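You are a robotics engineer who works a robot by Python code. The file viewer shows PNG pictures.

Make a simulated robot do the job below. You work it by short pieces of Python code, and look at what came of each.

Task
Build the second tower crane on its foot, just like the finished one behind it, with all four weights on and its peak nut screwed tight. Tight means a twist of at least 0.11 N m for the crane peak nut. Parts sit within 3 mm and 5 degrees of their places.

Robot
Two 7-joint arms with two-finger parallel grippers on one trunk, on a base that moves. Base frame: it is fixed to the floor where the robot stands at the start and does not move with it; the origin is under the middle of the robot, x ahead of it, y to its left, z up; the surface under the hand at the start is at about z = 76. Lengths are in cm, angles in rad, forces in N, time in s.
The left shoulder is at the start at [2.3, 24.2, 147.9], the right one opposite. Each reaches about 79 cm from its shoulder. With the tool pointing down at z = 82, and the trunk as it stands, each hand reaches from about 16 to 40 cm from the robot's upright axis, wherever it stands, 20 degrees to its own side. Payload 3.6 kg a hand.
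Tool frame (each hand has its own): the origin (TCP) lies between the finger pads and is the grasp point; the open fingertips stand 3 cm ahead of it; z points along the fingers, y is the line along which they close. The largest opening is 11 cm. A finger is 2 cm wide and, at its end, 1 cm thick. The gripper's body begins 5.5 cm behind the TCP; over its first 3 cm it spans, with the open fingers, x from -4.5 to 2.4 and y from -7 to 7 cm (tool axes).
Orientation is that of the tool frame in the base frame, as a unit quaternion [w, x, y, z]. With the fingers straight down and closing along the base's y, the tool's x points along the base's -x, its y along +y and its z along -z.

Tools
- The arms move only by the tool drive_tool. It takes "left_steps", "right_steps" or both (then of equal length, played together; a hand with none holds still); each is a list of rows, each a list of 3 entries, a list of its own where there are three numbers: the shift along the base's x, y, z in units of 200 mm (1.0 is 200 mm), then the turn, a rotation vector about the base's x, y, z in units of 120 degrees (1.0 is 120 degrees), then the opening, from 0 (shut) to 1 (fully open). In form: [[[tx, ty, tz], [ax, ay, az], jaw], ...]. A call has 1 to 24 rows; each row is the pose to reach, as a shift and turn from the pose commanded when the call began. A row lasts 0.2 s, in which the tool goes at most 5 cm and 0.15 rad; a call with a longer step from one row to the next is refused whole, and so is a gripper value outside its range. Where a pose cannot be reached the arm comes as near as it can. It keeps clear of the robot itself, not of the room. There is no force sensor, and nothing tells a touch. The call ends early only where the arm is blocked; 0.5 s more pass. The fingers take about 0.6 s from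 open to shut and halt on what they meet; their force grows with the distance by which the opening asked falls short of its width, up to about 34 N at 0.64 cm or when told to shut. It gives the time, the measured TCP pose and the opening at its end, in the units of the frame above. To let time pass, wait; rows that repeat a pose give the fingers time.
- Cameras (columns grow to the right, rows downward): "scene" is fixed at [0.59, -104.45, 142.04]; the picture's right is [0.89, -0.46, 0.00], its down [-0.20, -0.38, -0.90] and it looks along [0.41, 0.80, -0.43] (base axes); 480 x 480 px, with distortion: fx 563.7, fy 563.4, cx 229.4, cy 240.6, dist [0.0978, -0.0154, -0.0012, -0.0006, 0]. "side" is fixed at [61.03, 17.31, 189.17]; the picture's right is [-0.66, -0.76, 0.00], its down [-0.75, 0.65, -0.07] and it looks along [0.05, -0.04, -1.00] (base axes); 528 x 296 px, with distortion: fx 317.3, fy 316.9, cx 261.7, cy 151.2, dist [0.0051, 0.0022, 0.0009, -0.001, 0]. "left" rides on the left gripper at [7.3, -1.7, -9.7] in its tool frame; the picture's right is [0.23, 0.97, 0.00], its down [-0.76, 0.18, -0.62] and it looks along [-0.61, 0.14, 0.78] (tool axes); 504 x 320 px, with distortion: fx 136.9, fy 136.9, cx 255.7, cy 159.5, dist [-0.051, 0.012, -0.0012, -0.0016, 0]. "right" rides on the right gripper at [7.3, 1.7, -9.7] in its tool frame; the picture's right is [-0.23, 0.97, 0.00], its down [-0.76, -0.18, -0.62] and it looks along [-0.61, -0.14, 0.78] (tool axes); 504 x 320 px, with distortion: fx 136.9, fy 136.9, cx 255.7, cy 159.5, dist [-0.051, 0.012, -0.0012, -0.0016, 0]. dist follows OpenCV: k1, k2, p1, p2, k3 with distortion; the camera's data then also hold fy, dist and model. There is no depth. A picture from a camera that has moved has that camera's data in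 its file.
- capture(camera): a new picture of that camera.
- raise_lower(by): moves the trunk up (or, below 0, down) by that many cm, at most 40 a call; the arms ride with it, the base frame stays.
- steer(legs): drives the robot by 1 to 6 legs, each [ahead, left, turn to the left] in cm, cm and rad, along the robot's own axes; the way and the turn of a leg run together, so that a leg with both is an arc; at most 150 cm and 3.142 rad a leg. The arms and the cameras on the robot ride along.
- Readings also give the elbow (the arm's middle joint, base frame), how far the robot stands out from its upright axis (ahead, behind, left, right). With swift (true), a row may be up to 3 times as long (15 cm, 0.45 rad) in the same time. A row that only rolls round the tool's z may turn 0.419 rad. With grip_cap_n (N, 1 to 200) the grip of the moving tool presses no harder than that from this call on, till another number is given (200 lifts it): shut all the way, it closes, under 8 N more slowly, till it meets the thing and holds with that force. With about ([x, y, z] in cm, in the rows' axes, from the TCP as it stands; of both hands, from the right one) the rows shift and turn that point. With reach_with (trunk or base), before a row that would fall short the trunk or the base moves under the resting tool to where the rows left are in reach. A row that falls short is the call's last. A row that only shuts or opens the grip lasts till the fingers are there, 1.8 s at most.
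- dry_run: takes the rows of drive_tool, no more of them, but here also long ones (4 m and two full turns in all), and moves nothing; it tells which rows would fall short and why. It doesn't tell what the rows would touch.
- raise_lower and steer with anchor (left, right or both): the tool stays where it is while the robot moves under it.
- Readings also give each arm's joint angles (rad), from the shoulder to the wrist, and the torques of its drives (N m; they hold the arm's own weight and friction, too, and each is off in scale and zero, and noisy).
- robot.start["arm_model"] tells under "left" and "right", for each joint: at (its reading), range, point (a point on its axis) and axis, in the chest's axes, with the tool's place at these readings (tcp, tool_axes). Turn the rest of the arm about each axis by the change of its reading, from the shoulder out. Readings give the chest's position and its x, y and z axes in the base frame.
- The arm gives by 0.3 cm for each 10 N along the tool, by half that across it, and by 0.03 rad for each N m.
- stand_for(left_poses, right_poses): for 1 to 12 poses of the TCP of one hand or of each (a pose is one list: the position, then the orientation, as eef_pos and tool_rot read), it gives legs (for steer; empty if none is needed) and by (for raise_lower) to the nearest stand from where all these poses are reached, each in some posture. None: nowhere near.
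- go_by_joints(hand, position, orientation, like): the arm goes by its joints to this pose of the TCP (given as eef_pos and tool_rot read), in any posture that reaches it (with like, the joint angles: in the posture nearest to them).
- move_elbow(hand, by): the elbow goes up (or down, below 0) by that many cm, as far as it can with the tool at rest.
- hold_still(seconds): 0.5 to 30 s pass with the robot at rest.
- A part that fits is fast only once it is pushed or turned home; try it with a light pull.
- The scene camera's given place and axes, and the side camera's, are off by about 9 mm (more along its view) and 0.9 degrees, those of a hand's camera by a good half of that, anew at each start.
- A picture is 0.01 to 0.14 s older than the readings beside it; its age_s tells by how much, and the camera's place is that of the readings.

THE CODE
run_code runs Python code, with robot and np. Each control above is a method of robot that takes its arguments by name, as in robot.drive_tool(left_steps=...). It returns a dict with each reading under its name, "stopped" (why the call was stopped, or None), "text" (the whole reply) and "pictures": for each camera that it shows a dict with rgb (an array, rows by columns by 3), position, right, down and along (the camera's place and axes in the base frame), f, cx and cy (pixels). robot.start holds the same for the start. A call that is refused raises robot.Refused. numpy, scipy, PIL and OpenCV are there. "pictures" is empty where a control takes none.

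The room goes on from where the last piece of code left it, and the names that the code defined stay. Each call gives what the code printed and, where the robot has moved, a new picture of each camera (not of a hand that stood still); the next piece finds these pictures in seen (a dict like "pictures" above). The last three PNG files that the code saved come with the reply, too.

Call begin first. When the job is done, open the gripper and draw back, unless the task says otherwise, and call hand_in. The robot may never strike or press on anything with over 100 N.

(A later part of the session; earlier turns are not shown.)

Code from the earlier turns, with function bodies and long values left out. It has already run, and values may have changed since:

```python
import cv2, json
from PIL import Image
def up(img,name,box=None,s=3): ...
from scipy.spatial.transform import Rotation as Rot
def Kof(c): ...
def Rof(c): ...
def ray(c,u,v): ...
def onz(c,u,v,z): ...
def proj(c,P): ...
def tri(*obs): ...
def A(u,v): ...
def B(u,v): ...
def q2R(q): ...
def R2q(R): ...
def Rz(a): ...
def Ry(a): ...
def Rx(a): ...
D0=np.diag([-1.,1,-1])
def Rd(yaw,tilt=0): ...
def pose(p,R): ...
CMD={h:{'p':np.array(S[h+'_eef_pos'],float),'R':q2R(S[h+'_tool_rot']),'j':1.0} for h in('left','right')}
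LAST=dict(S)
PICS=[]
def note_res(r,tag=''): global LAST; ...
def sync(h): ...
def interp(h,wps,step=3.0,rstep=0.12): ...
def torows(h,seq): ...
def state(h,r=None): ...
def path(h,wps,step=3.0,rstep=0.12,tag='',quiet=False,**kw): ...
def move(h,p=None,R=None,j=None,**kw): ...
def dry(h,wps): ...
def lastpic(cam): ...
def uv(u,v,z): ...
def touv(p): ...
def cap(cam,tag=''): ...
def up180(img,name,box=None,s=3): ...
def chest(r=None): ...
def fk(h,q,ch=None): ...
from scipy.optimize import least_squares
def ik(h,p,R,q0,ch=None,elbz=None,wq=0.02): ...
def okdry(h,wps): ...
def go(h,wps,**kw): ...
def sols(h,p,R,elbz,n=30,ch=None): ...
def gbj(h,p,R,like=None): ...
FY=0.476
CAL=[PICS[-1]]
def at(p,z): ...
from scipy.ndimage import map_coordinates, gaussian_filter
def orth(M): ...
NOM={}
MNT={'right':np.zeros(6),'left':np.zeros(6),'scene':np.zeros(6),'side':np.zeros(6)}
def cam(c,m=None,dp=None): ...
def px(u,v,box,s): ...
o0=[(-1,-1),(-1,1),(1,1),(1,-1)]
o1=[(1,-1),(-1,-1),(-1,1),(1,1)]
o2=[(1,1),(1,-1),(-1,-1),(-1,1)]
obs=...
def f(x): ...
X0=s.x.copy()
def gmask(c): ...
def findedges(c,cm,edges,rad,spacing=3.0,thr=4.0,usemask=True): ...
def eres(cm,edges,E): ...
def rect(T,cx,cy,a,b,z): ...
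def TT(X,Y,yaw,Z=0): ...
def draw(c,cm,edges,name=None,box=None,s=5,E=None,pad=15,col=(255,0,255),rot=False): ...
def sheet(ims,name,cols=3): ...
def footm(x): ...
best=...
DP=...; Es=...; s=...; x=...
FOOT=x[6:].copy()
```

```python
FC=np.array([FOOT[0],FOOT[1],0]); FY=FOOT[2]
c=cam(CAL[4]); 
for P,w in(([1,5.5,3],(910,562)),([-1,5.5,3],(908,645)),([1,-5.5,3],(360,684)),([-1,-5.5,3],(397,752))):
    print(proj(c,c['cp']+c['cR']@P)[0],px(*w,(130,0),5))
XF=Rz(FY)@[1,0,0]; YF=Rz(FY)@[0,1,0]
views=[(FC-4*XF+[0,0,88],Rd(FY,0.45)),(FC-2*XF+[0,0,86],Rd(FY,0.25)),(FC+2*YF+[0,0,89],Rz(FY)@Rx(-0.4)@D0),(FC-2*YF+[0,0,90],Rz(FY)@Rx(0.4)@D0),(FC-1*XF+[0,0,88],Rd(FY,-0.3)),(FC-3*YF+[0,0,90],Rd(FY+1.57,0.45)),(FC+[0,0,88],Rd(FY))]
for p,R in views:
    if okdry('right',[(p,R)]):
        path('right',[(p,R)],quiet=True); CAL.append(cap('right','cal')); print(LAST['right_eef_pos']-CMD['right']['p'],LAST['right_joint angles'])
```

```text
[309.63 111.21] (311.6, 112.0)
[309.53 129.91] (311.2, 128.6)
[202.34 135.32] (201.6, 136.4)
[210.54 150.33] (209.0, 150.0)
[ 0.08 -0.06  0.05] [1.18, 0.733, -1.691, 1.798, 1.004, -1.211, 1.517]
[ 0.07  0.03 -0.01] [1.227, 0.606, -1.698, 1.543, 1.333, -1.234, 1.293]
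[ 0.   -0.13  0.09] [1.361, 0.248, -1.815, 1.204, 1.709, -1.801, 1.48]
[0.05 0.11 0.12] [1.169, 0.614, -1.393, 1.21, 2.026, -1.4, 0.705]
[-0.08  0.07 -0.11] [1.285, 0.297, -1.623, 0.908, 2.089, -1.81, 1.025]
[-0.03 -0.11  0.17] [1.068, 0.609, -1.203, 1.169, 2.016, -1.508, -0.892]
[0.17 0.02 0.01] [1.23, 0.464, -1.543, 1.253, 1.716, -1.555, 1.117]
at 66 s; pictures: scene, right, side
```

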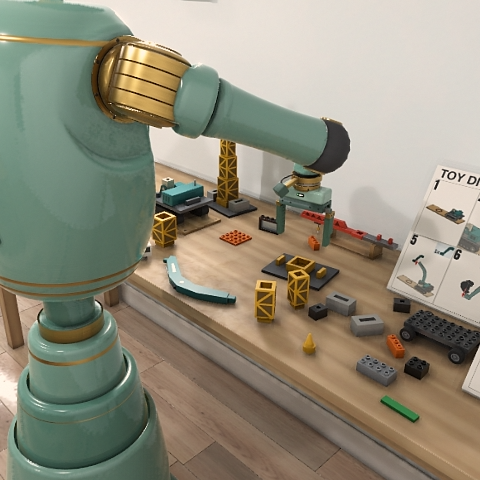

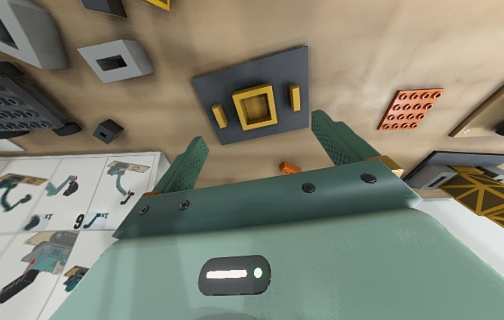

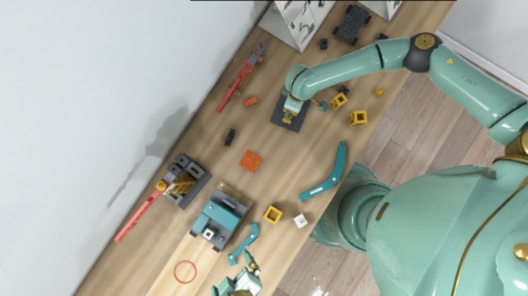

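```python
def footm2(x):
    X,Y,yaw,zp,zs,a,b,so,si,zt,ty,ta,tb=x; T=TT(X,Y,yaw)
    return footm(x)+rect(T,0,ty,ta,tb,zt)+rect(T,0,-ty,ta,tb,zt)
from scipy.sparse import lil_matrix
x=np.r_[MNT['right'],FOOT,78.1,5.25,1.5,0.45]; DP=np.zeros((len(CAL),6)); nx=len(x)
for it,rad in enumerate([2.0,1.5,1.2,1.0]):
    Es=[findedges(c,cam(c,x[:6],DP[i]),footm2(x[6:]),rad) for i,c in enumerate(CAL)]
    def g(y):
        xx=y[:nx]; dp=y[nx:].reshape(-1,6); ed=footm2(xx[6:])
        return np.concatenate([eres(cam(c,xx[:6],dp[i]),ed,Es[i])*0.5 for i,c in enumerate(CAL)]+[xx[:3]/0.5*.2,xx[3:6]/0.01*.2,(dp[:,:3]/0.04*.2).ravel(),(dp[:,3:]/0.002*.2).ravel()])
    s=least_squares(g,np.r_[x,DP.ravel()],loss='soft_l1',f_scale=0.25,max_nfev=10,x_scale='jac'); x=s.x[:nx]; DP=s.x[nx:].reshape(-1,6)
    n=sum(len(E) for E in Es); print(n,x.round(4).tolist(),np.median(np.abs(s.fun[:n]))*2)
print(np.c_[DP[:,:3],DP[:,3:]*57.3])
MNT['right']=x[:6].copy(); FOOT=x[6:].copy()
c=cam(CAL[4]); 
for P,w in(([1,5.5,3],(910,562)),([-1,5.5,3],(908,645)),([1,-5.5,3],(360,684)),([-1,-5.5,3],(397,752))):
    print(proj(c,c['cp']+c['cR']@P)[0],px(*w,(130,0),5))
sheet([draw(c,cam(c),footm2(FOOT),s=4) for i,c in enumerate(CAL) if i in(2,15,17,18,19,20)],'a.png',3)
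```

```text
4175 [-0.6413, -0.126, 0.0209, 0.0001, -0.0204, 0.0062, 72.0951, -6.3848, 0.4629, 76.6556, 78.6241, 5.5527, 7.8507, 2.63, 1.8987, 78.1817, 5.273, 1.5545, 0.4232] 0.14232133276604875
4201 [-0.5808, -0.1514, 0.0419, -0.0002, -0.0246, 0.0033, 72.0885, -6.3763, 0.4657, 76.724, 78.6703, 5.5397, 7.8322, 2.6269, 1.8965, 78.2889, 5.2587, 1.5529, 0.4271] 0.14125667581782242
4214 [-0.5954, -0.1535, 0.0388, -0.0005, -0.0238, 0.0037, 72.0901, -6.375, 0.4655, 76.7206, 78.6697, 5.5384, 7.8313, 2.6265, 1.8963, 78.2809, 5.276, 1.5554, 0.4378] 0.1370226560111122
4186 [-0.6022, -0.1439, 0.0453, -0.0002, -0.0235, 0.0045, 72.0907, -6.3754, 0.4648, 76.7208, 78.6674, 5.5345, 7.827, 2.6256, 1.8955, 78.3, 5.283, 1.5475, 0.4396] 0.13280737154582112
[[-0.01 -0.01 -0.1   0.01  0.15 -0.01]
 [-0.04 -0.01 -0.06  0.02  0.44  0.01]
 [-0.04 -0.01  0.06  0.03  0.12 -0.02]
 [-0.05 -0.11 -0.05  0.75 -0.02 -0.01]
 [ 0.03  0.02 -0.02  0.28  0.05  0.09]
 [ 0.04 -0.   -0.03 -0.11 -0.12 -0.02]
 [-0.04  0.06 -0.04  0.09 -0.03 -0.02]
 [ 0.01 -0.04  0.01  0.01  0.28 -0.23]
 [-0.02  0.04 -0.05  0.15  0.18 -0.06]
 [ 0.01  0.    0.12 -0.13 -0.02 -0.15]
 [ 0.02  0.01 -0.01  0.05  0.08  0.04]
 [-0.   -0.07 -0.07  0.02  0.15  0.03]
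 [ 0.01  0.06 -0.01  0.11  0.01 -0.04]
 [-0.09  0.02  0.04 -0.12  0.02  0.46]
 [ 0.   -0.    0.03  0.06  0.27  0.05]
 [-0.   -0.    0.08  0.04 -0.13  0.03]
 [ 0.03  0.04  0.04  0.04 -0.17  0.06]
 [-0.01 -0.02  0.    0.04 -0.05 -0.04]
 [ 0.07  0.04  0.17 -0.05 -0.18  0.11]
 [-0.    0.09 -0.1   0.22  0.06 -0.05]
 [ 0.02 -0.1   0.03  0.11  0.09 -0.16]
 [ 0.05 -0.04  0.05  0.09 -0.    0.02]]
[309.66 111.14] (311.6, 112.0)
[309.5  129.81] (311.2, 128.6)
[202.28 135.11] (201.6, 136.4)
[210.48 150.11] (209.0, 150.0)
at 66 s; pictures: a.png
```

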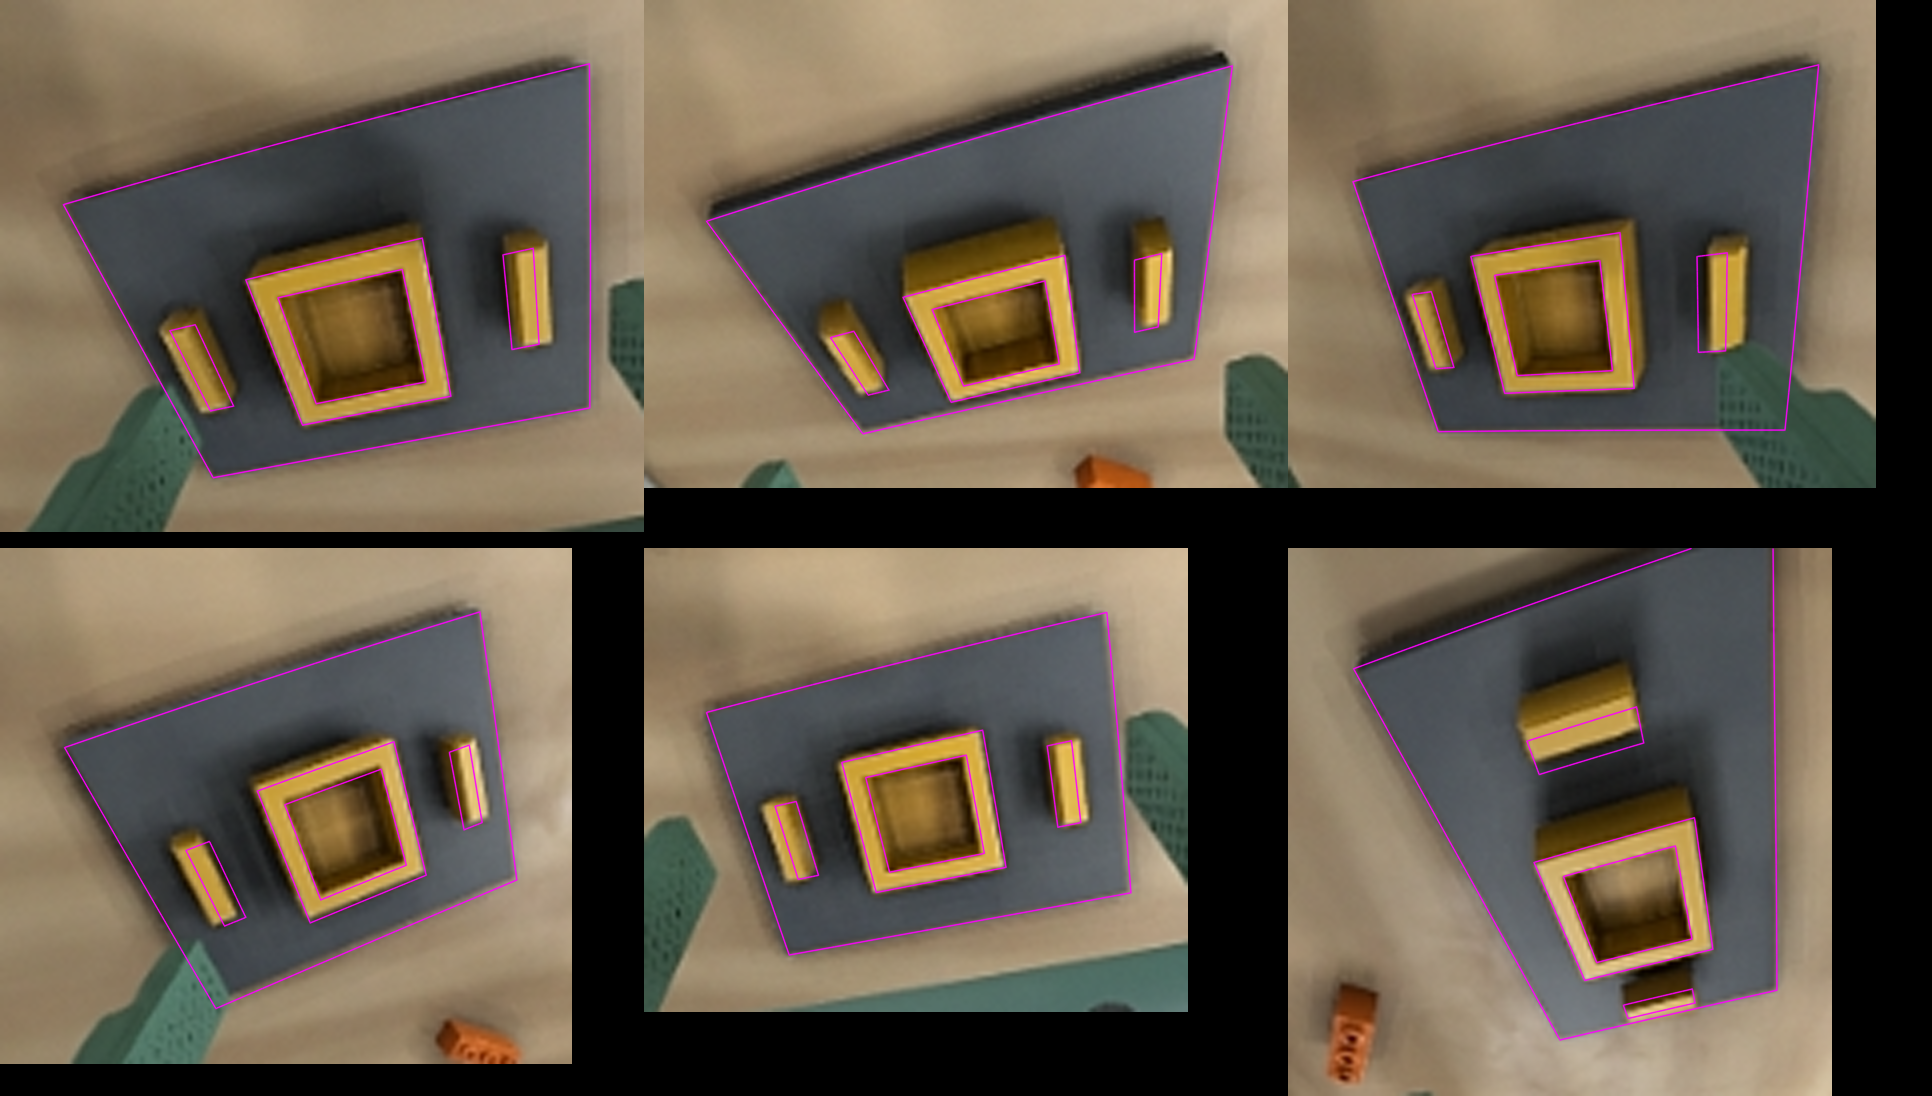

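```python
class M:
    def __init__(s,R=np.eye(3),t=np.zeros(3)): s.R=R; s.t=np.array(t,float); s.e=[]; s.s=[]
    def T(s,p): return s.R@np.array(p,float)+s.t
    def rect(s,cx,cy,a,b,z): s.e+=rect(s.T,cx,cy,a,b,z); return s
    def vert(s,cx,cy,a,b,z0,z1): s.e+=[(s.T([cx+sx*a,cy+sy*b,z0]),s.T([cx+sx*a,cy+sy*b,z1])) for sx,sy in o0]; return s
    def solid(s,cx,cy,a,b,z0,z1): s.s.append((np.array([cx-a,cy-b,z0]),np.array([cx+a,cy+b,z1]))); return s
    def box(s,cx,cy,a,b,z0,z1,hole=None,bottom=True,top=True):
        if top: s.rect(cx,cy,a,b,z1)
        s.vert(cx,cy,a,b,z0,z1); s.solid(cx,cy,a,b,z0,z1)
        if bottom: s.rect(cx,cy,a,b,z0)
        if hole: s.rect(cx,cy,*hole,z1)
        return s
    def hidden(s,o,P):
        o=(o-s.t)@s.R; P=(P-s.t)@s.R; d=P-o; hid=np.zeros(len(P),bool)
        for lo,hi in s.s:
            with np.errstate(divide='ignore',invalid='ignore'):
                t0=(lo+.003-o)/d; t1=(hi-.003-o)/d
            tn=np.minimum(t0,t1).max(1); tf=np.maximum(t0,t1).min(1)
            hid|=(tn<tf)&(tn<1)&(tf>0)
        return hid
def fe(c,cm,m,rad,sep=2.2,**kw):
    E=findedges(c,cm,m.e,rad,**kw)
    if len(E)==0: return E
    ed=np.array(m.e); i=E[:,0].astype(int); P=ed[i,0]+E[:,1:2]*(ed[i,1]-ed[i,0])
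    v=~m.hidden(cm['position'],P); E=E[v]; P=P[v]; i=i[v]
    if len(E)==0: return E
    ss=np.linspace(0,1,80); AP=(ed[:,0][:,None]+ss[None,:,None]*(ed[:,1]-ed[:,0])[:,None]).reshape(-1,3); ai=np.repeat(np.arange(len(ed)),80)
    v=~m.hidden(cm['position'],AP); a=proj(cm,AP[v]); ai=ai[v]; b=proj(cm,P)
    D=np.linalg.norm(b[:,None]-a[None],axis=2); D[i[:,None]==ai[None]]=99
    return E[D.min(1)>sep]
def vis(cm,m,n=12):
    out=[]
    for P,Q in m.e:
        ss=np.linspace(0,1,n+1); pts=P+ss[:,None]*(Q-P); h=m.hidden(cm['position'],(pts[1:]+pts[:-1])/2)
        out+=[(pts[k],pts[k+1]) for k in range(n) if not h[k]]
    return out
def show(c,m,name=None,cm=None,**kw):
    cm=cm or cam(c); ms=m if isinstance(m,list) else [m]
    return draw(c,cm,sum([vis(cm,k) for k in ms],[]),name,**kw)
def footM(x):
    X,Y,yaw,zp,zs,a,b,so,si,zt,ty,ta,tb,z0=x; m=M(Rz(yaw),[X,Y,0])
    m.box(0,0,a,b,z0,zp); m.box(0,0,so,so,zp,zs,hole=(si,si)); m.box(0,ty,ta,tb,zp,zt); m.box(0,-ty,ta,tb,zp,zt); return m
x=np.r_[MNT['right'],FOOT,76.0]; x[16]=5.7; DP=np.zeros((len(CAL),6)); nx=len(x)
for it,rad in enumerate([2.0,1.5,1.2,1.0]):
    Es=[fe(c,cam(c,x[:6],DP[i]),footM(x[6:]),rad) for i,c in enumerate(CAL)]
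    def g(y):
        xx=y[:nx]; dp=y[nx:].reshape(-1,6); ed=np.array(footM(xx[6:]).e)
        return np.concatenate([eres(cam(c,xx[:6],dp[i]),ed,Es[i])*0.5 for i,c in enumerate(CAL)]+[xx[:3]/0.5*.2,xx[3:6]/0.01*.2,(dp[:,:3]/0.04*.2).ravel(),(dp[:,3:]/0.002*.2).ravel()])
    s=least_squares(g,np.r_[x,DP.ravel()],loss='soft_l1',f_scale=0.25,max_nfev=10,x_scale='jac'); x=s.x[:nx]; DP=s.x[nx:].reshape(-1,6)
    n=sum(len(E) for E in Es); print(n,x.round(4).tolist(),np.median(np.abs(s.fun[:n]))*2)
print(np.c_[DP[:,:3],DP[:,3:]*57.3])
MNT['right']=x[:6].copy(); FOOT=x[6:].copy()
sheet([show(c,footM(FOOT),s=4,E=Es[i]) for i,c in enumerate(CAL) if i in(2,3,17,18,19,20)],'a.png',3)
```

```text
3566 [-0.555, -0.1896, 0.0738, -0.0012, -0.0252, 0.0012, 72.0904, -6.3759, 0.4678, 76.6993, 78.6443, 5.541, 7.8315, 2.6162, 1.8955, 78.2375, 5.6507, 1.564, 0.4649, 76.0736] 0.13827545192795299
3540 [-0.5852, -0.1912, 0.0712, -0.0013, -0.0239, 0.0014, 72.092, -6.3749, 0.4679, 76.6985, 78.6526, 5.5373, 7.8261, 2.6128, 1.8935, 78.2402, 5.6429, 1.5643, 0.469, 75.9665] 0.12276665855633768
3651 [-0.5812, -0.1826, 0.0659, -0.0011, -0.0239, 0.0021, 72.0934, -6.3757, 0.4674, 76.6924, 78.6464, 5.5396, 7.8284, 2.6137, 1.8946, 78.2348, 5.6483, 1.5597, 0.4712, 75.9528] 0.12226134697097546
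3647 [-0.584, -0.1753, 0.0626, -0.0009, -0.0239, 0.0026, 72.0924, -6.3765, 0.4669, 76.6951, 78.6493, 5.5397, 7.8271, 2.6138, 1.8945, 78.2391, 5.6488, 1.5595, 0.4711, 75.956] 0.12191083915268569
[[-0.01 -0.02 -0.05 -0.02  0.21 -0.03]
 [-0.05  0.01 -0.1   0.01  0.3  -0.03]
 [-0.03  0.    0.05 -0.02  0.1  -0.05]
 [-0.02 -0.11 -0.14  0.84 -0.06  0.23]
 [ 0.02  0.02 -0.03  0.25  0.02  0.07]
 [ 0.04 -0.01 -0.04 -0.08 -0.1  -0.03]
 [-0.03  0.06 -0.05  0.05  0.02 -0.01]
 [ 0.01 -0.04  0.03  0.03  0.13 -0.1 ]
 [-0.02  0.05 -0.01  0.15  0.1   0.02]
 [ 0.01 -0.02  0.12 -0.08 -0.04 -0.13]
 [ 0.01 -0.   -0.    0.07  0.04  0.04]
 [-0.01 -0.05 -0.02  0.06  0.18  0.04]
 [ 0.02  0.05 -0.03  0.05 -0.01  0.01]
 [-0.06  0.03  0.03 -0.16  0.02  0.06]
 [-0.02 -0.    0.02  0.08  0.17  0.06]
 [-0.01 -0.01  0.08  0.06 -0.09  0.03]
 [ 0.04  0.04  0.02  0.07 -0.15  0.02]
 [-0.   -0.02  0.02  0.05 -0.02 -0.05]
 [ 0.1   0.03  0.11  0.02 -0.15  0.06]
 [-0.01  0.1  -0.1   0.17  0.02 -0.04]
 [ 0.01 -0.07  0.03 -0.02  0.05 -0.13]
 [ 0.06 -0.03  0.03  0.08 -0.05 -0.05]]
at 66 s; pictures: none, as the robot has not moved
```

View /workdir/runs/start0/a.png

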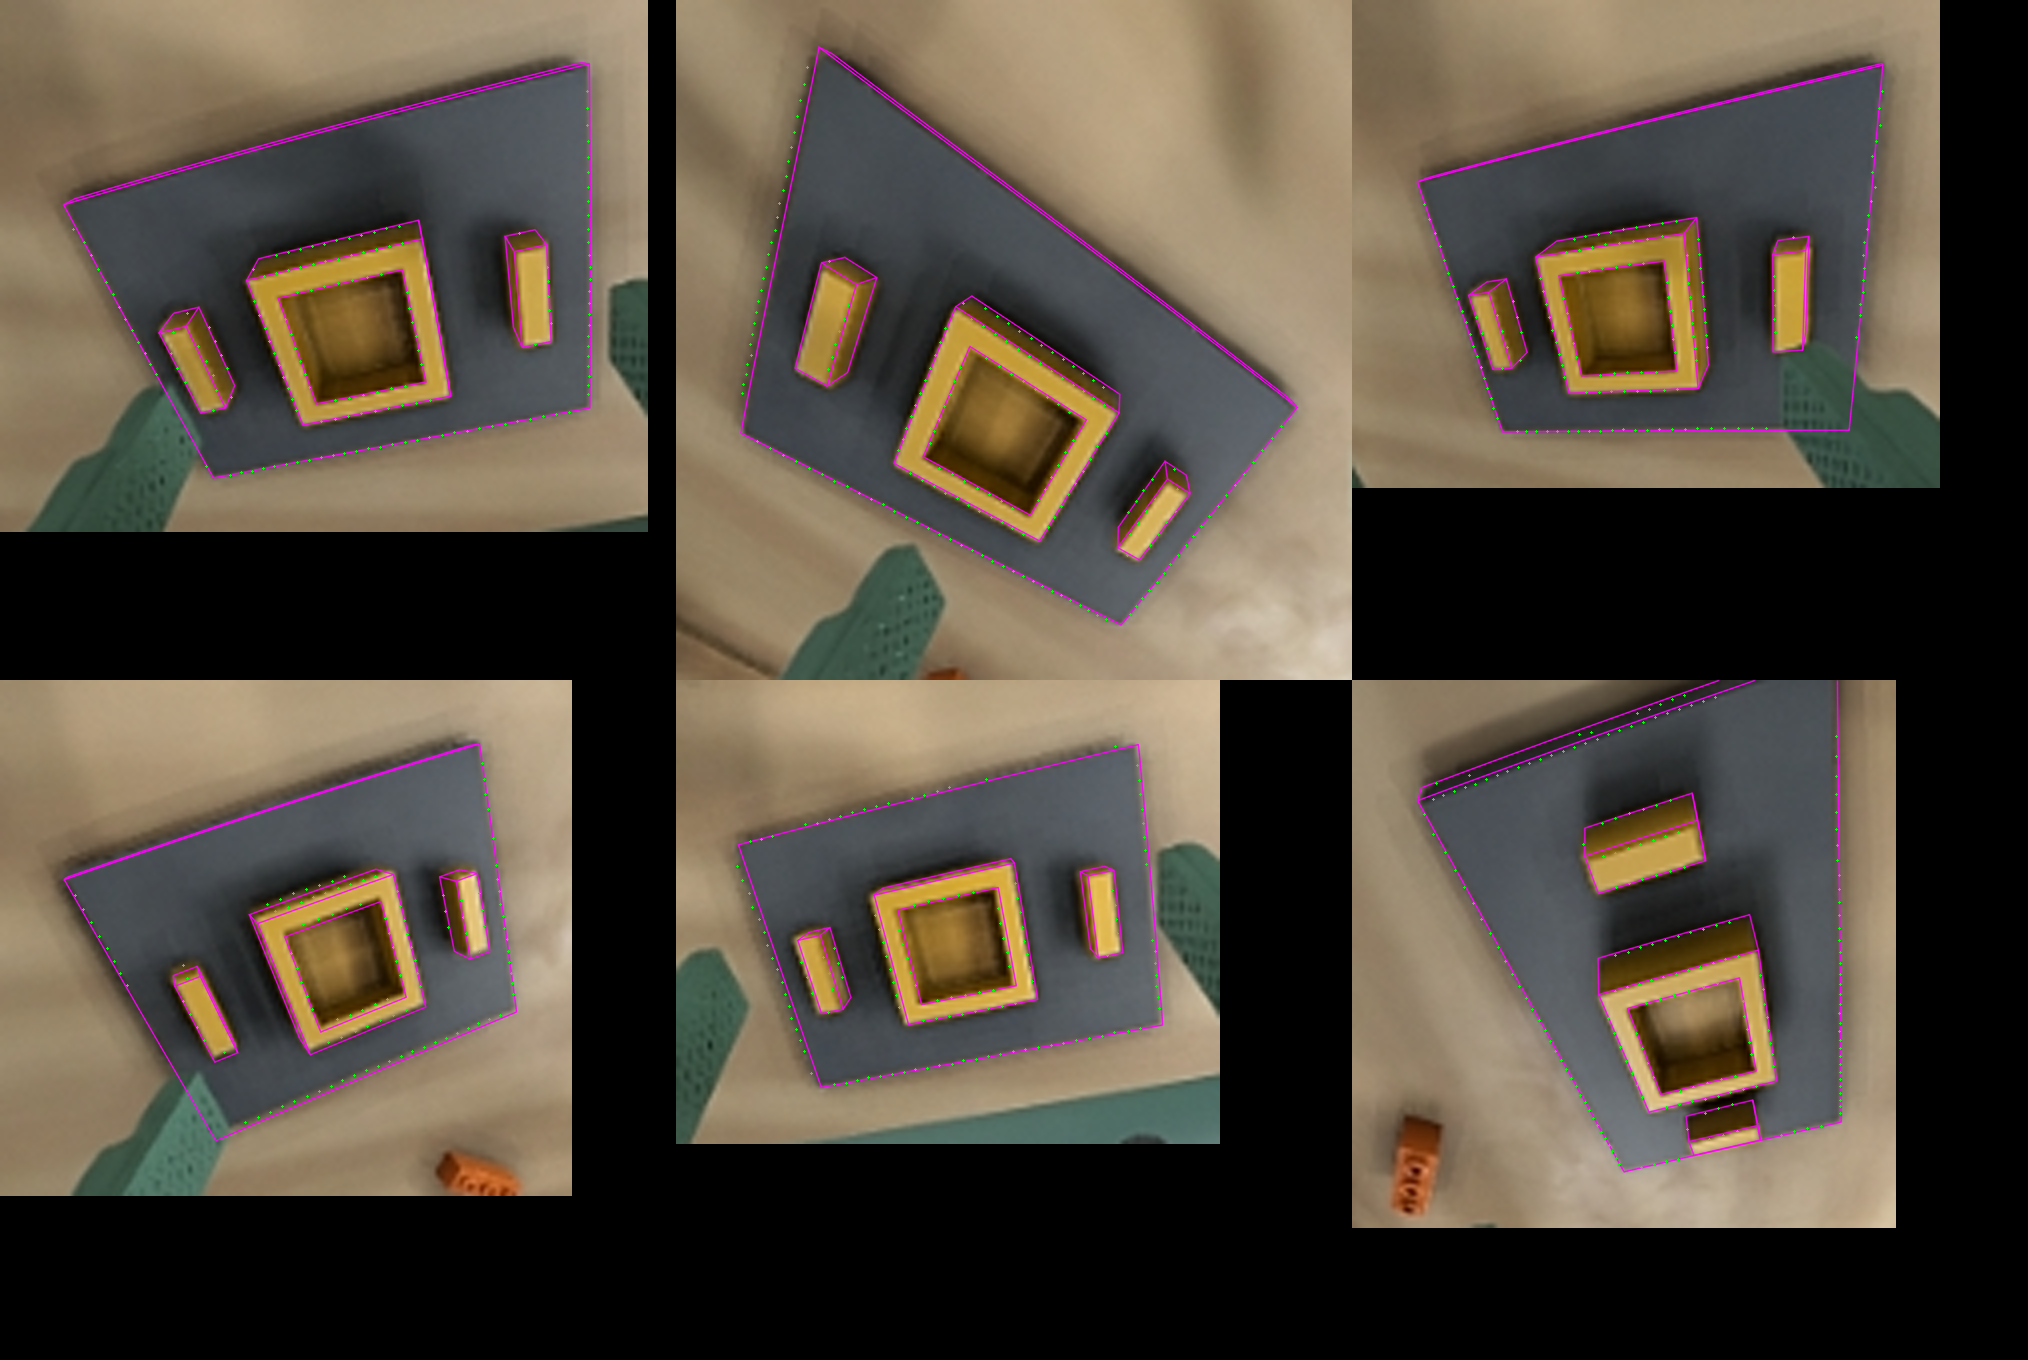

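```python
FC=np.array([FOOT[0],FOOT[1],0]); FY=FOOT[2]
SV=[]
go('right',[(FC+[0,0,93],Rd(FY))],quiet=True)
views=[([63,-19,91],FY,0),([55,-20,91],FY,0),([55,-20,91],FY+1.57,0),([63,-19,91],FY+1.57,0),([62,-22,91],FY+3.0,0),([57,-30,91],FY+3.0,0),([57,-31,91],FY+1.57,0),([60,-29,91],FY,0),([70,-28,90],FY,0),([70,-28,90],FY+1.57,0),([76,-27,90],FY+0.8,0),([68,-24,91],FY-1.2,0)]
for p,a,t in views:
    wp=[(np.array(p,float),Rd(a,t))]
    if okdry('right',wp):
        path('right',wp,rstep=0.14,quiet=True); SV.append(cap('right','sv')); print(p,LAST['right_eef_pos']-CMD['right']['p'],LAST['right_joint angles'],LAST['right_elbow'])
sheet([cv2.resize(c['rgb'][0:200,90:420],None,fx=2,fy=2,interpolation=cv2.INTER_CUBIC) for c in SV],'sv.png',3)
```

```text
[63, -19, 91] [-0.03 -0.01 -0.04] [1.22, 0.976, -1.607, 1.93, 1.649, -1.543, 1.295] [53.1, -44.89, 118.9]
[55, -20, 91] [ 0.04 -0.06  0.15] [1.159, 1.075, -1.66, 2.222, 1.517, -1.566, 1.52] [50.91, -47.58, 118.8]
[55, -20, 91] [0.06 0.   0.08] [1.185, 1.072, -1.689, 2.217, 1.515, -1.545, -0.059] [51.02, -47.07, 119.3]
[63, -19, 91] [-0.13 -0.03 -0.12] [1.234, 0.976, -1.625, 1.927, 1.653, -1.527, -0.284] [53.06, -44.95, 119.33]
[62, -22, 91] [ 0.15 -0.05  0.08] [1.175, 1.072, -1.576, 1.986, 1.627, -1.529, -1.752] [51.35, -47.24, 119.7]
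[57, -30, 91] [-0.03 -0.04  0.06] [1.079, 1.368, -1.587, 2.175, 1.518, -1.391, -1.876] [44.96, -53.35, 122.45]
[57, -31, 91] [ 0.   -0.14  0.05] [1.121, 1.401, -1.635, 2.175, 1.518, -1.358, -0.482] [44.35, -53.71, 122.94]
[60, -29, 91] [0.   0.02 0.08] [1.112, 1.297, -1.56, 2.073, 1.592, -1.429, 1.086] [46.68, -51.86, 121.28]
[70, -28, 90] [-0.02 -0.01  0.04] [1.173, 1.073, -1.522, 1.641, 1.731, -1.452, 0.852] [51.28, -47.15, 119.66]
[70, -28, 90] [-0.04  0.05  0.05] [1.134, 1.077, -1.466, 1.646, 1.724, -1.48, -0.71] [50.9, -47.51, 118.94]
[76, -27, 90] [-0.03  0.   -0.01] [1.215, 0.918, -1.489, 1.344, 1.805, -1.494, -0.086] [54.14, -43.42, 118.36]
[68, -24, 91] [ 0.02 -0.14  0.03] [1.278, 1.04, -1.639, 1.759, 1.716, -1.457, 2.222] [52.33, -46.38, 120.62]
at 92 s; pictures: scene, right, side, sv.png
```

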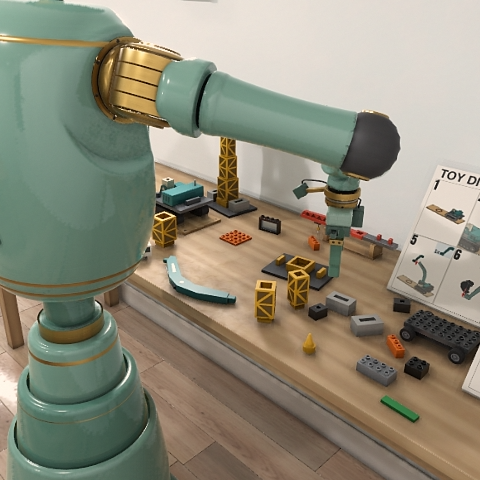

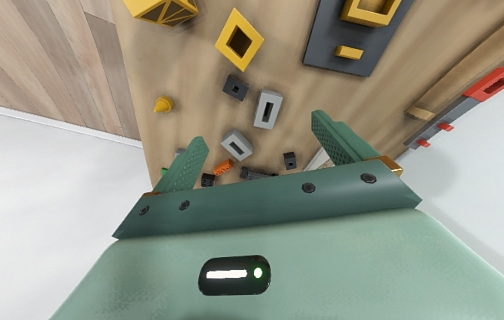

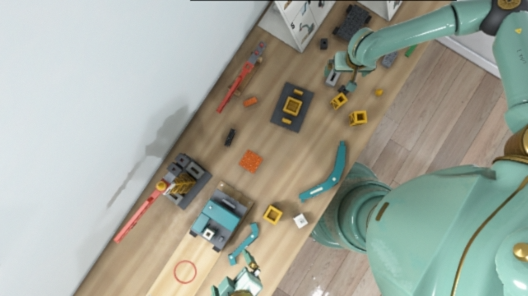

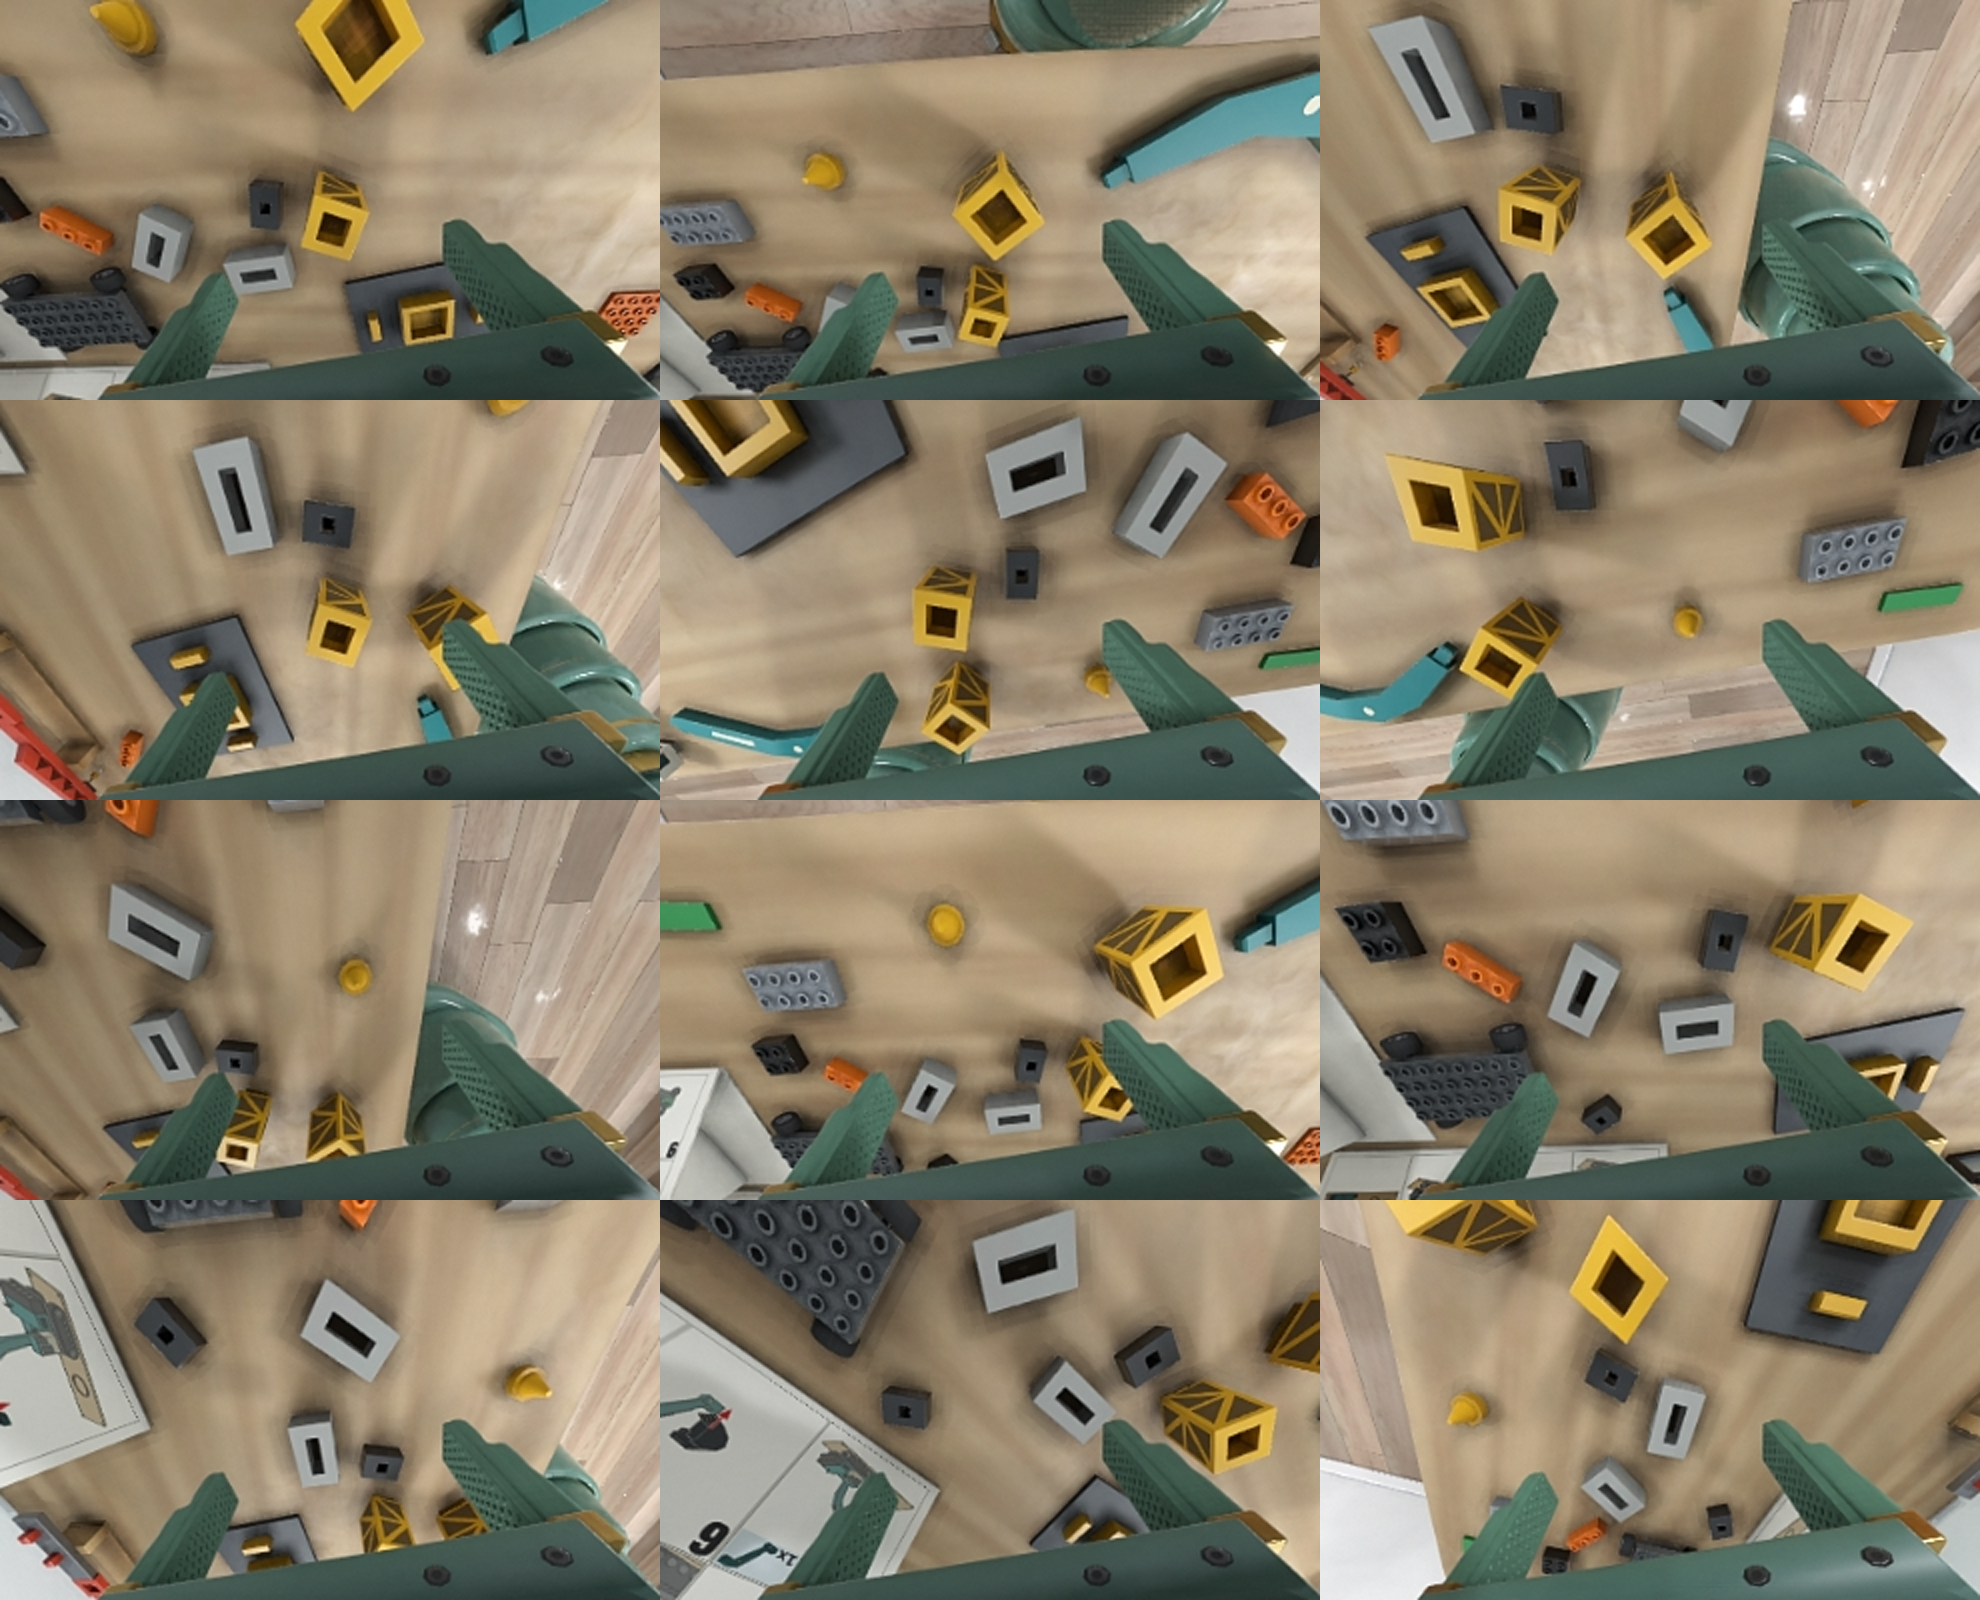

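```python
def sp(X,Y):
    col,row=X//660,Y//400; return (cam(SV[row*3+col]),90+(X-660*col+.5)/2-.5,(Y-400*row+.5)/2-.5)
def initbox(pts,z):
    P=np.array([onz(*sp(*p),z) for p in pts]); c=P.mean(0); e1=(P[1]-P[0]+P[2]-P[3])/2; e2=(P[3]-P[0]+P[2]-P[1])/2
    if np.linalg.norm(e1)<np.linalg.norm(e2): e1,e2=e2,e1
    return np.array([c[0],c[1],np.arctan2(e1[1],e1[0]),np.linalg.norm(e1)/2,np.linalg.norm(e2)/2])
I={'A':([(1001,165),(1044,219),(999,259),(953,211)],[(1670,194),(1712,244),(1662,278),(1626,237)],84.2),
'B':([(315,195),(369,210),(350,260),(302,246)],[(915,590),(970,598),(968,650),(914,648)],84.2),
'g1':([(986,452),(1080,418),(1087,490),(1001,519)],[(193,451),(249,436),(273,546),(228,556)],78.8),
'g2':([(329,1279),(399,1337),(371,1383),(301,1331)],[(973,1242),(1075,1210),(1078,1285),(987,1314)],78.8),
'b1':([(305,503),(354,508),(352,547),(303,541)],[(1546,441),(1584,442),(1590,510),(1553,510)],78.2),
'b2':([(135,1322),(162,1297),(200,1345),(180,1369)],[(882,1392),(929,1396),(927,1429),(881,1422)],78.2)}
for k,(a,b,z) in I.items(): print(k,initbox(a,z),initbox(b,z))
def fit(fn,x0,views,free=None,rads=(2.5,1.8,1.3,1.0),prior=None,pose_sig=(0.04,0.002),verbose=True,**kw):
    x=np.array(x0,float); free=list(range(len(x))) if free is None else list(free); nf=len(free); DP=np.zeros((len(views),6)); x00=x.copy()
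    for k,rad in enumerate(rads):
        usedp=pose_sig is not None and k>=len(rads)-2
        Es=[fe(c,cam(c,None,DP[i]),fn(x),rad,**kw) for i,c in enumerate(views)]
        def g(y):
            xx=x.copy(); xx[free]=y[:nf]; ed=np.array(fn(xx).e); dp=y[nf:].reshape(-1,6) if usedp else DP
            o=[eres(cam(c,None,dp[i]),ed,Es[i])*0.5 for i,c in enumerate(views)]+[(xx-x00)[free]*0.05]
            if usedp: o+=[(dp[:,:3]/pose_sig[0]*.2).ravel(),(dp[:,3:]/pose_sig[1]*.2).ravel()]
            if prior: o.append(prior(xx))
            return np.concatenate(o)
        s=least_squares(g,np.r_[x[free],DP.ravel()] if usedp else x[free],loss='soft_l1',f_scale=0.25,max_nfev=12,x_scale='jac'); x[free]=s.x[:nf]
        if usedp: DP=s.x[nf:].reshape(-1,6)
    n=sum(len(E) for E in Es)
    if verbose: print('fit',x.round(3).tolist(),'n',n,'med px %.2f'%(np.median(np.abs(s.fun[:n]))*2))
    return x
ZT=75.97
def wM(x):
    X,Y,yaw,a,b,z1,ha,hb,z0=x; return M(Rz(yaw),[X,Y,0]).box(0,0,a,b,z0,z1,hole=(ha,hb))
def mastT(x):
    X,Y,yaw,a,z1,h=x; return M(Rz(yaw),[X,Y,0]).rect(0,0,a,a,z1).rect(0,0,h,h,z1)
PT={}
PT['g1']=fit(wM,np.r_[initbox(I['g1'][0],78.8),78.8,1.65,.52,ZT],[SV[i] for i in(2,3,4,8,9,11)],free=range(8))
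PT['g2']=fit(wM,np.r_[initbox(I['g2'][0],78.8),78.8,1.65,.52,ZT],[SV[i] for i in(0,4,6,8,9,10)],free=range(8))
PT['b1']=fit(wM,np.r_[initbox(I['b1'][0],78.2),78.2,.45,.45,ZT],[SV[i] for i in(0,2,3,4,5,8,10,11)],free=range(8))
PT['b2']=fit(wM,np.r_[initbox(I['b2'][0],78.2),78.2,.45,.45,ZT],[SV[i] for i in(8,9,10,11)],free=range(8))
PT['A']=fit(mastT,np.r_[initbox(I['A'][0],84.2)[:4],84.2,1.3],[SV[i] for i in(0,1,2,4,5,7)])
PT['B']=fit(mastT,np.r_[initbox(I['B'][0],84.2)[:4],84.2,1.0],[SV[i] for i in(0,1,2,3,4,5,8,10,11)])
sheet([show(SV[i],[wM(PT[k]) for k in('g1','g2','b1','b2')]+[mastT(PT[k]) for k in 'AB'],s=3,box=(100,0,400,170)) for i in(2,4,8,10)],'f1.png',2)
```

```text
A [ 53.67 -19.81   0.96   2.03   1.87] [ 53.93 -19.96   2.51   1.98   1.93]
B [ 62.55 -18.93  -0.06   1.67   1.63] [ 62.53 -18.95   3.09   1.7    1.65]
g1 [ 70.38 -24.1   -1.2    2.76   1.68] [ 70.34 -24.11   1.94   2.76   1.68]
g2 [ 69.87 -33.14   2.8    2.75   1.59] [ 69.9  -33.13   2.85   2.78   1.62]
b1 [ 64.38 -24.19  -3.     1.67   1.11] [ 64.39 -24.16  -3.11   1.66   1.17]
b2 [ 81.54 -30.42   2.4    1.64   1.23] [ 81.69 -30.38   2.47   1.77   1.23]
fit [70.452, -24.09, -1.191, 2.809, 1.691, 78.545, 1.642, 0.547, 75.97] n 298 med px 0.09
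fit [69.941, -33.134, 2.841, 2.792, 1.693, 78.572, 1.653, 0.547, 75.97] n 321 med px 0.08
fit [64.414, -24.178, -3.042, 1.662, 1.142, 78.242, 0.416, 0.435, 75.97] n 167 med px 0.22
fit [81.83, -30.358, 2.437, 1.662, 1.144, 78.203, 0.42, 0.454, 75.97] n 58 med px 0.10
fit [53.822, -19.834, 0.934, 2.011, 84.12, 1.222] n 251 med px 0.12
fit [62.591, -18.933, -0.071, 1.674, 84.113, 0.901] n 332 med px 0.13
at 92 s; pictures: f1.png
```

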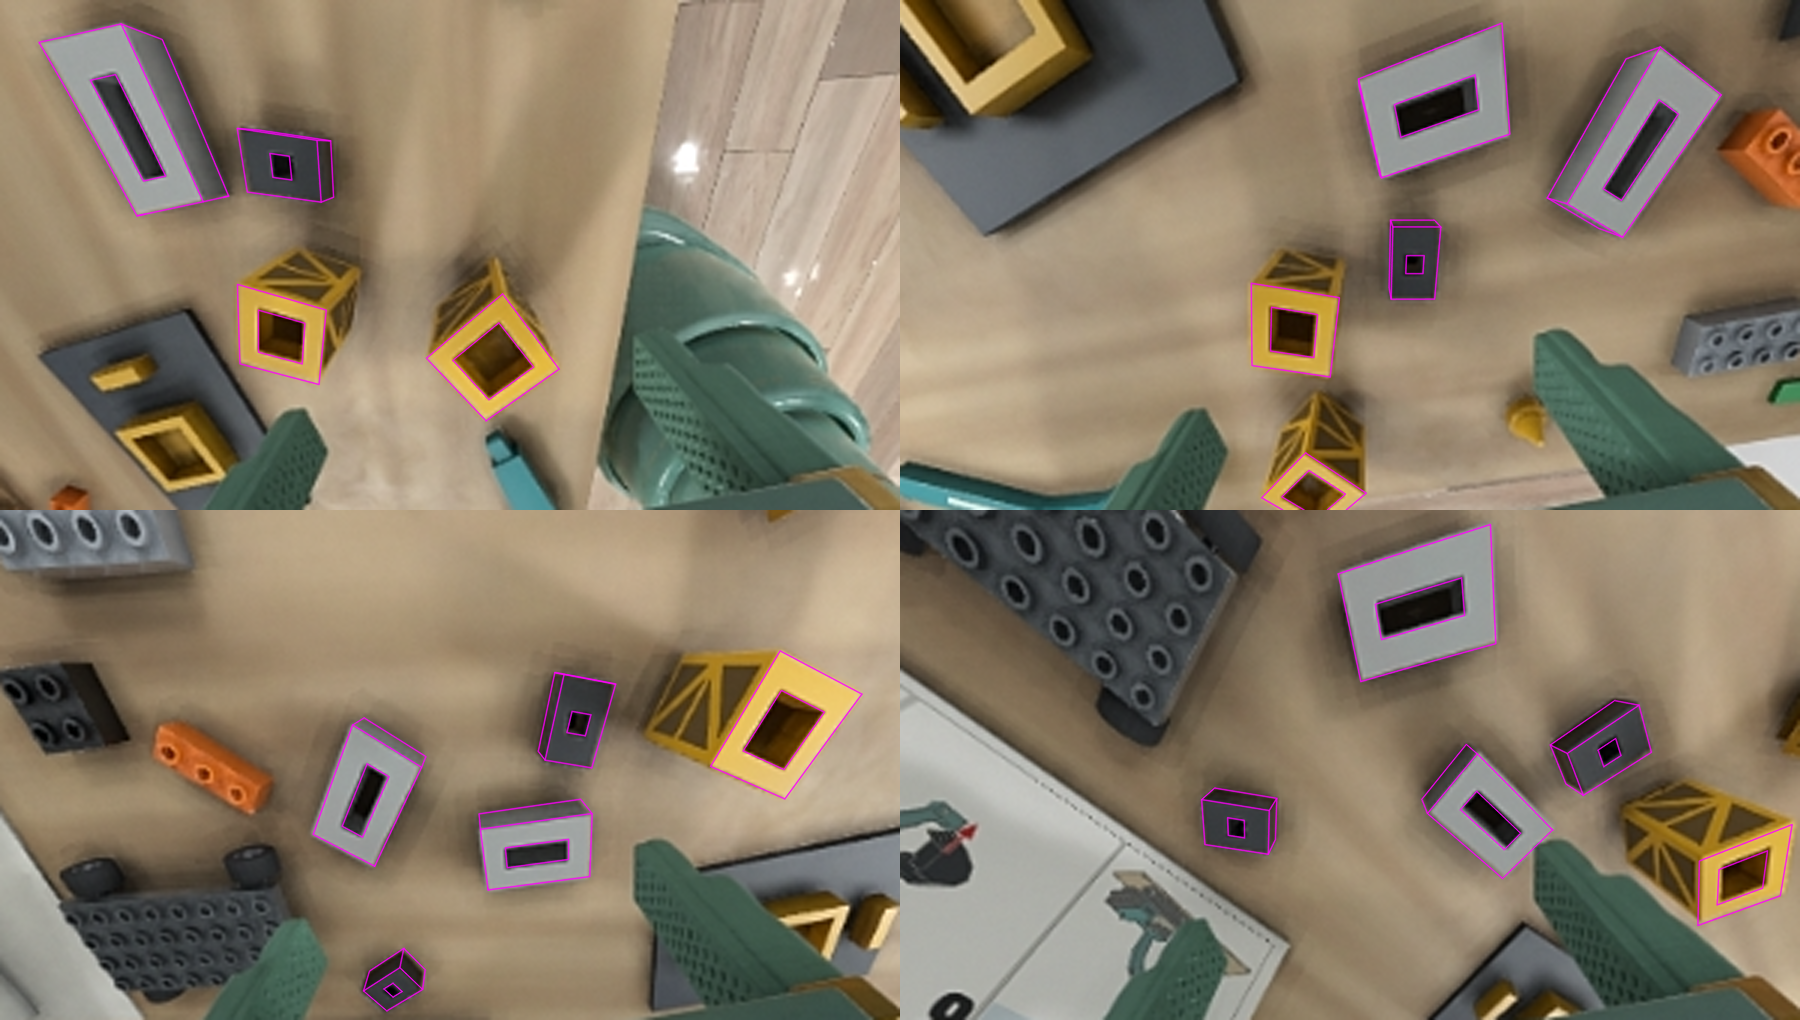

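```python
def handM(c,pad=0.0):
    g=c['gap']/2; m=M(c['cR'],c['cp'])
    for s_ in(1,-1):
        m.box(0,s_*(g+0.55),1.0+pad,0.55+pad*.3,0.3,3+pad); m.box(0,s_*(g+0.95),1.1+pad,0.95+pad*.3,-5.5,0.6+pad)
    m.box(-1,0,3.45+pad,7.5,-8.5,-5.5+pad); return m
_fe0=fe
def fe(c,cm,m,rad,others=(),**kw):
    hand=c['cam'] in NOM
    E=_fe0(c,cm,m,rad,usemask=False,**kw)
    oc=list(others)+([handM(c,0.2)] if hand else [])
    for o in oc:
        if len(E)==0: break
        ed=np.array(m.e); i=E[:,0].astype(int); P=ed[i,0]+E[:,1:2]*(ed[i,1]-ed[i,0])
        E=E[~o.hidden(cm['position'],P)]
    return E
def wrap(a,per): return (a+per/2)%per-per/2
def jaw(w): return float(np.clip(w/11.0,0,1))
g=PT['g1']; yaw=g[2]+np.pi/2; print(yaw)
go('right',[([g[0],g[1],91],Rd(yaw),jaw(7.4)),([g[0],g[1],84.5],None)],step=2)
c=cap('right','g1hover')
x=fit(wM,g,[c],free=[0,1,2],pose_sig=None)
show(c,[wM(g),handM(c)],'a.png',box=(150,40,370,220),s=5)
```

```text
0.3799080153120731
right p [ 70.56 -24.22  84.56] err [ 0.11 -0.13  0.06] rot err(deg) [-0.04  0.23  0.02] gap 7.4 
   q [1.138, 0.911, -1.597, 1.491, 1.648, -1.328, 0.937] elb [53.37, -43.24, 116.73] tq [8.91, 4.22, 7.8, 2.35, -0.2, 0.09, 0.12]
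fit [70.391, -24.048, -1.19, 2.809, 1.691, 78.545, 1.642, 0.547, 75.97] n 61 med px 0.20
at 95 s; pictures: scene, right, side, a.png
```

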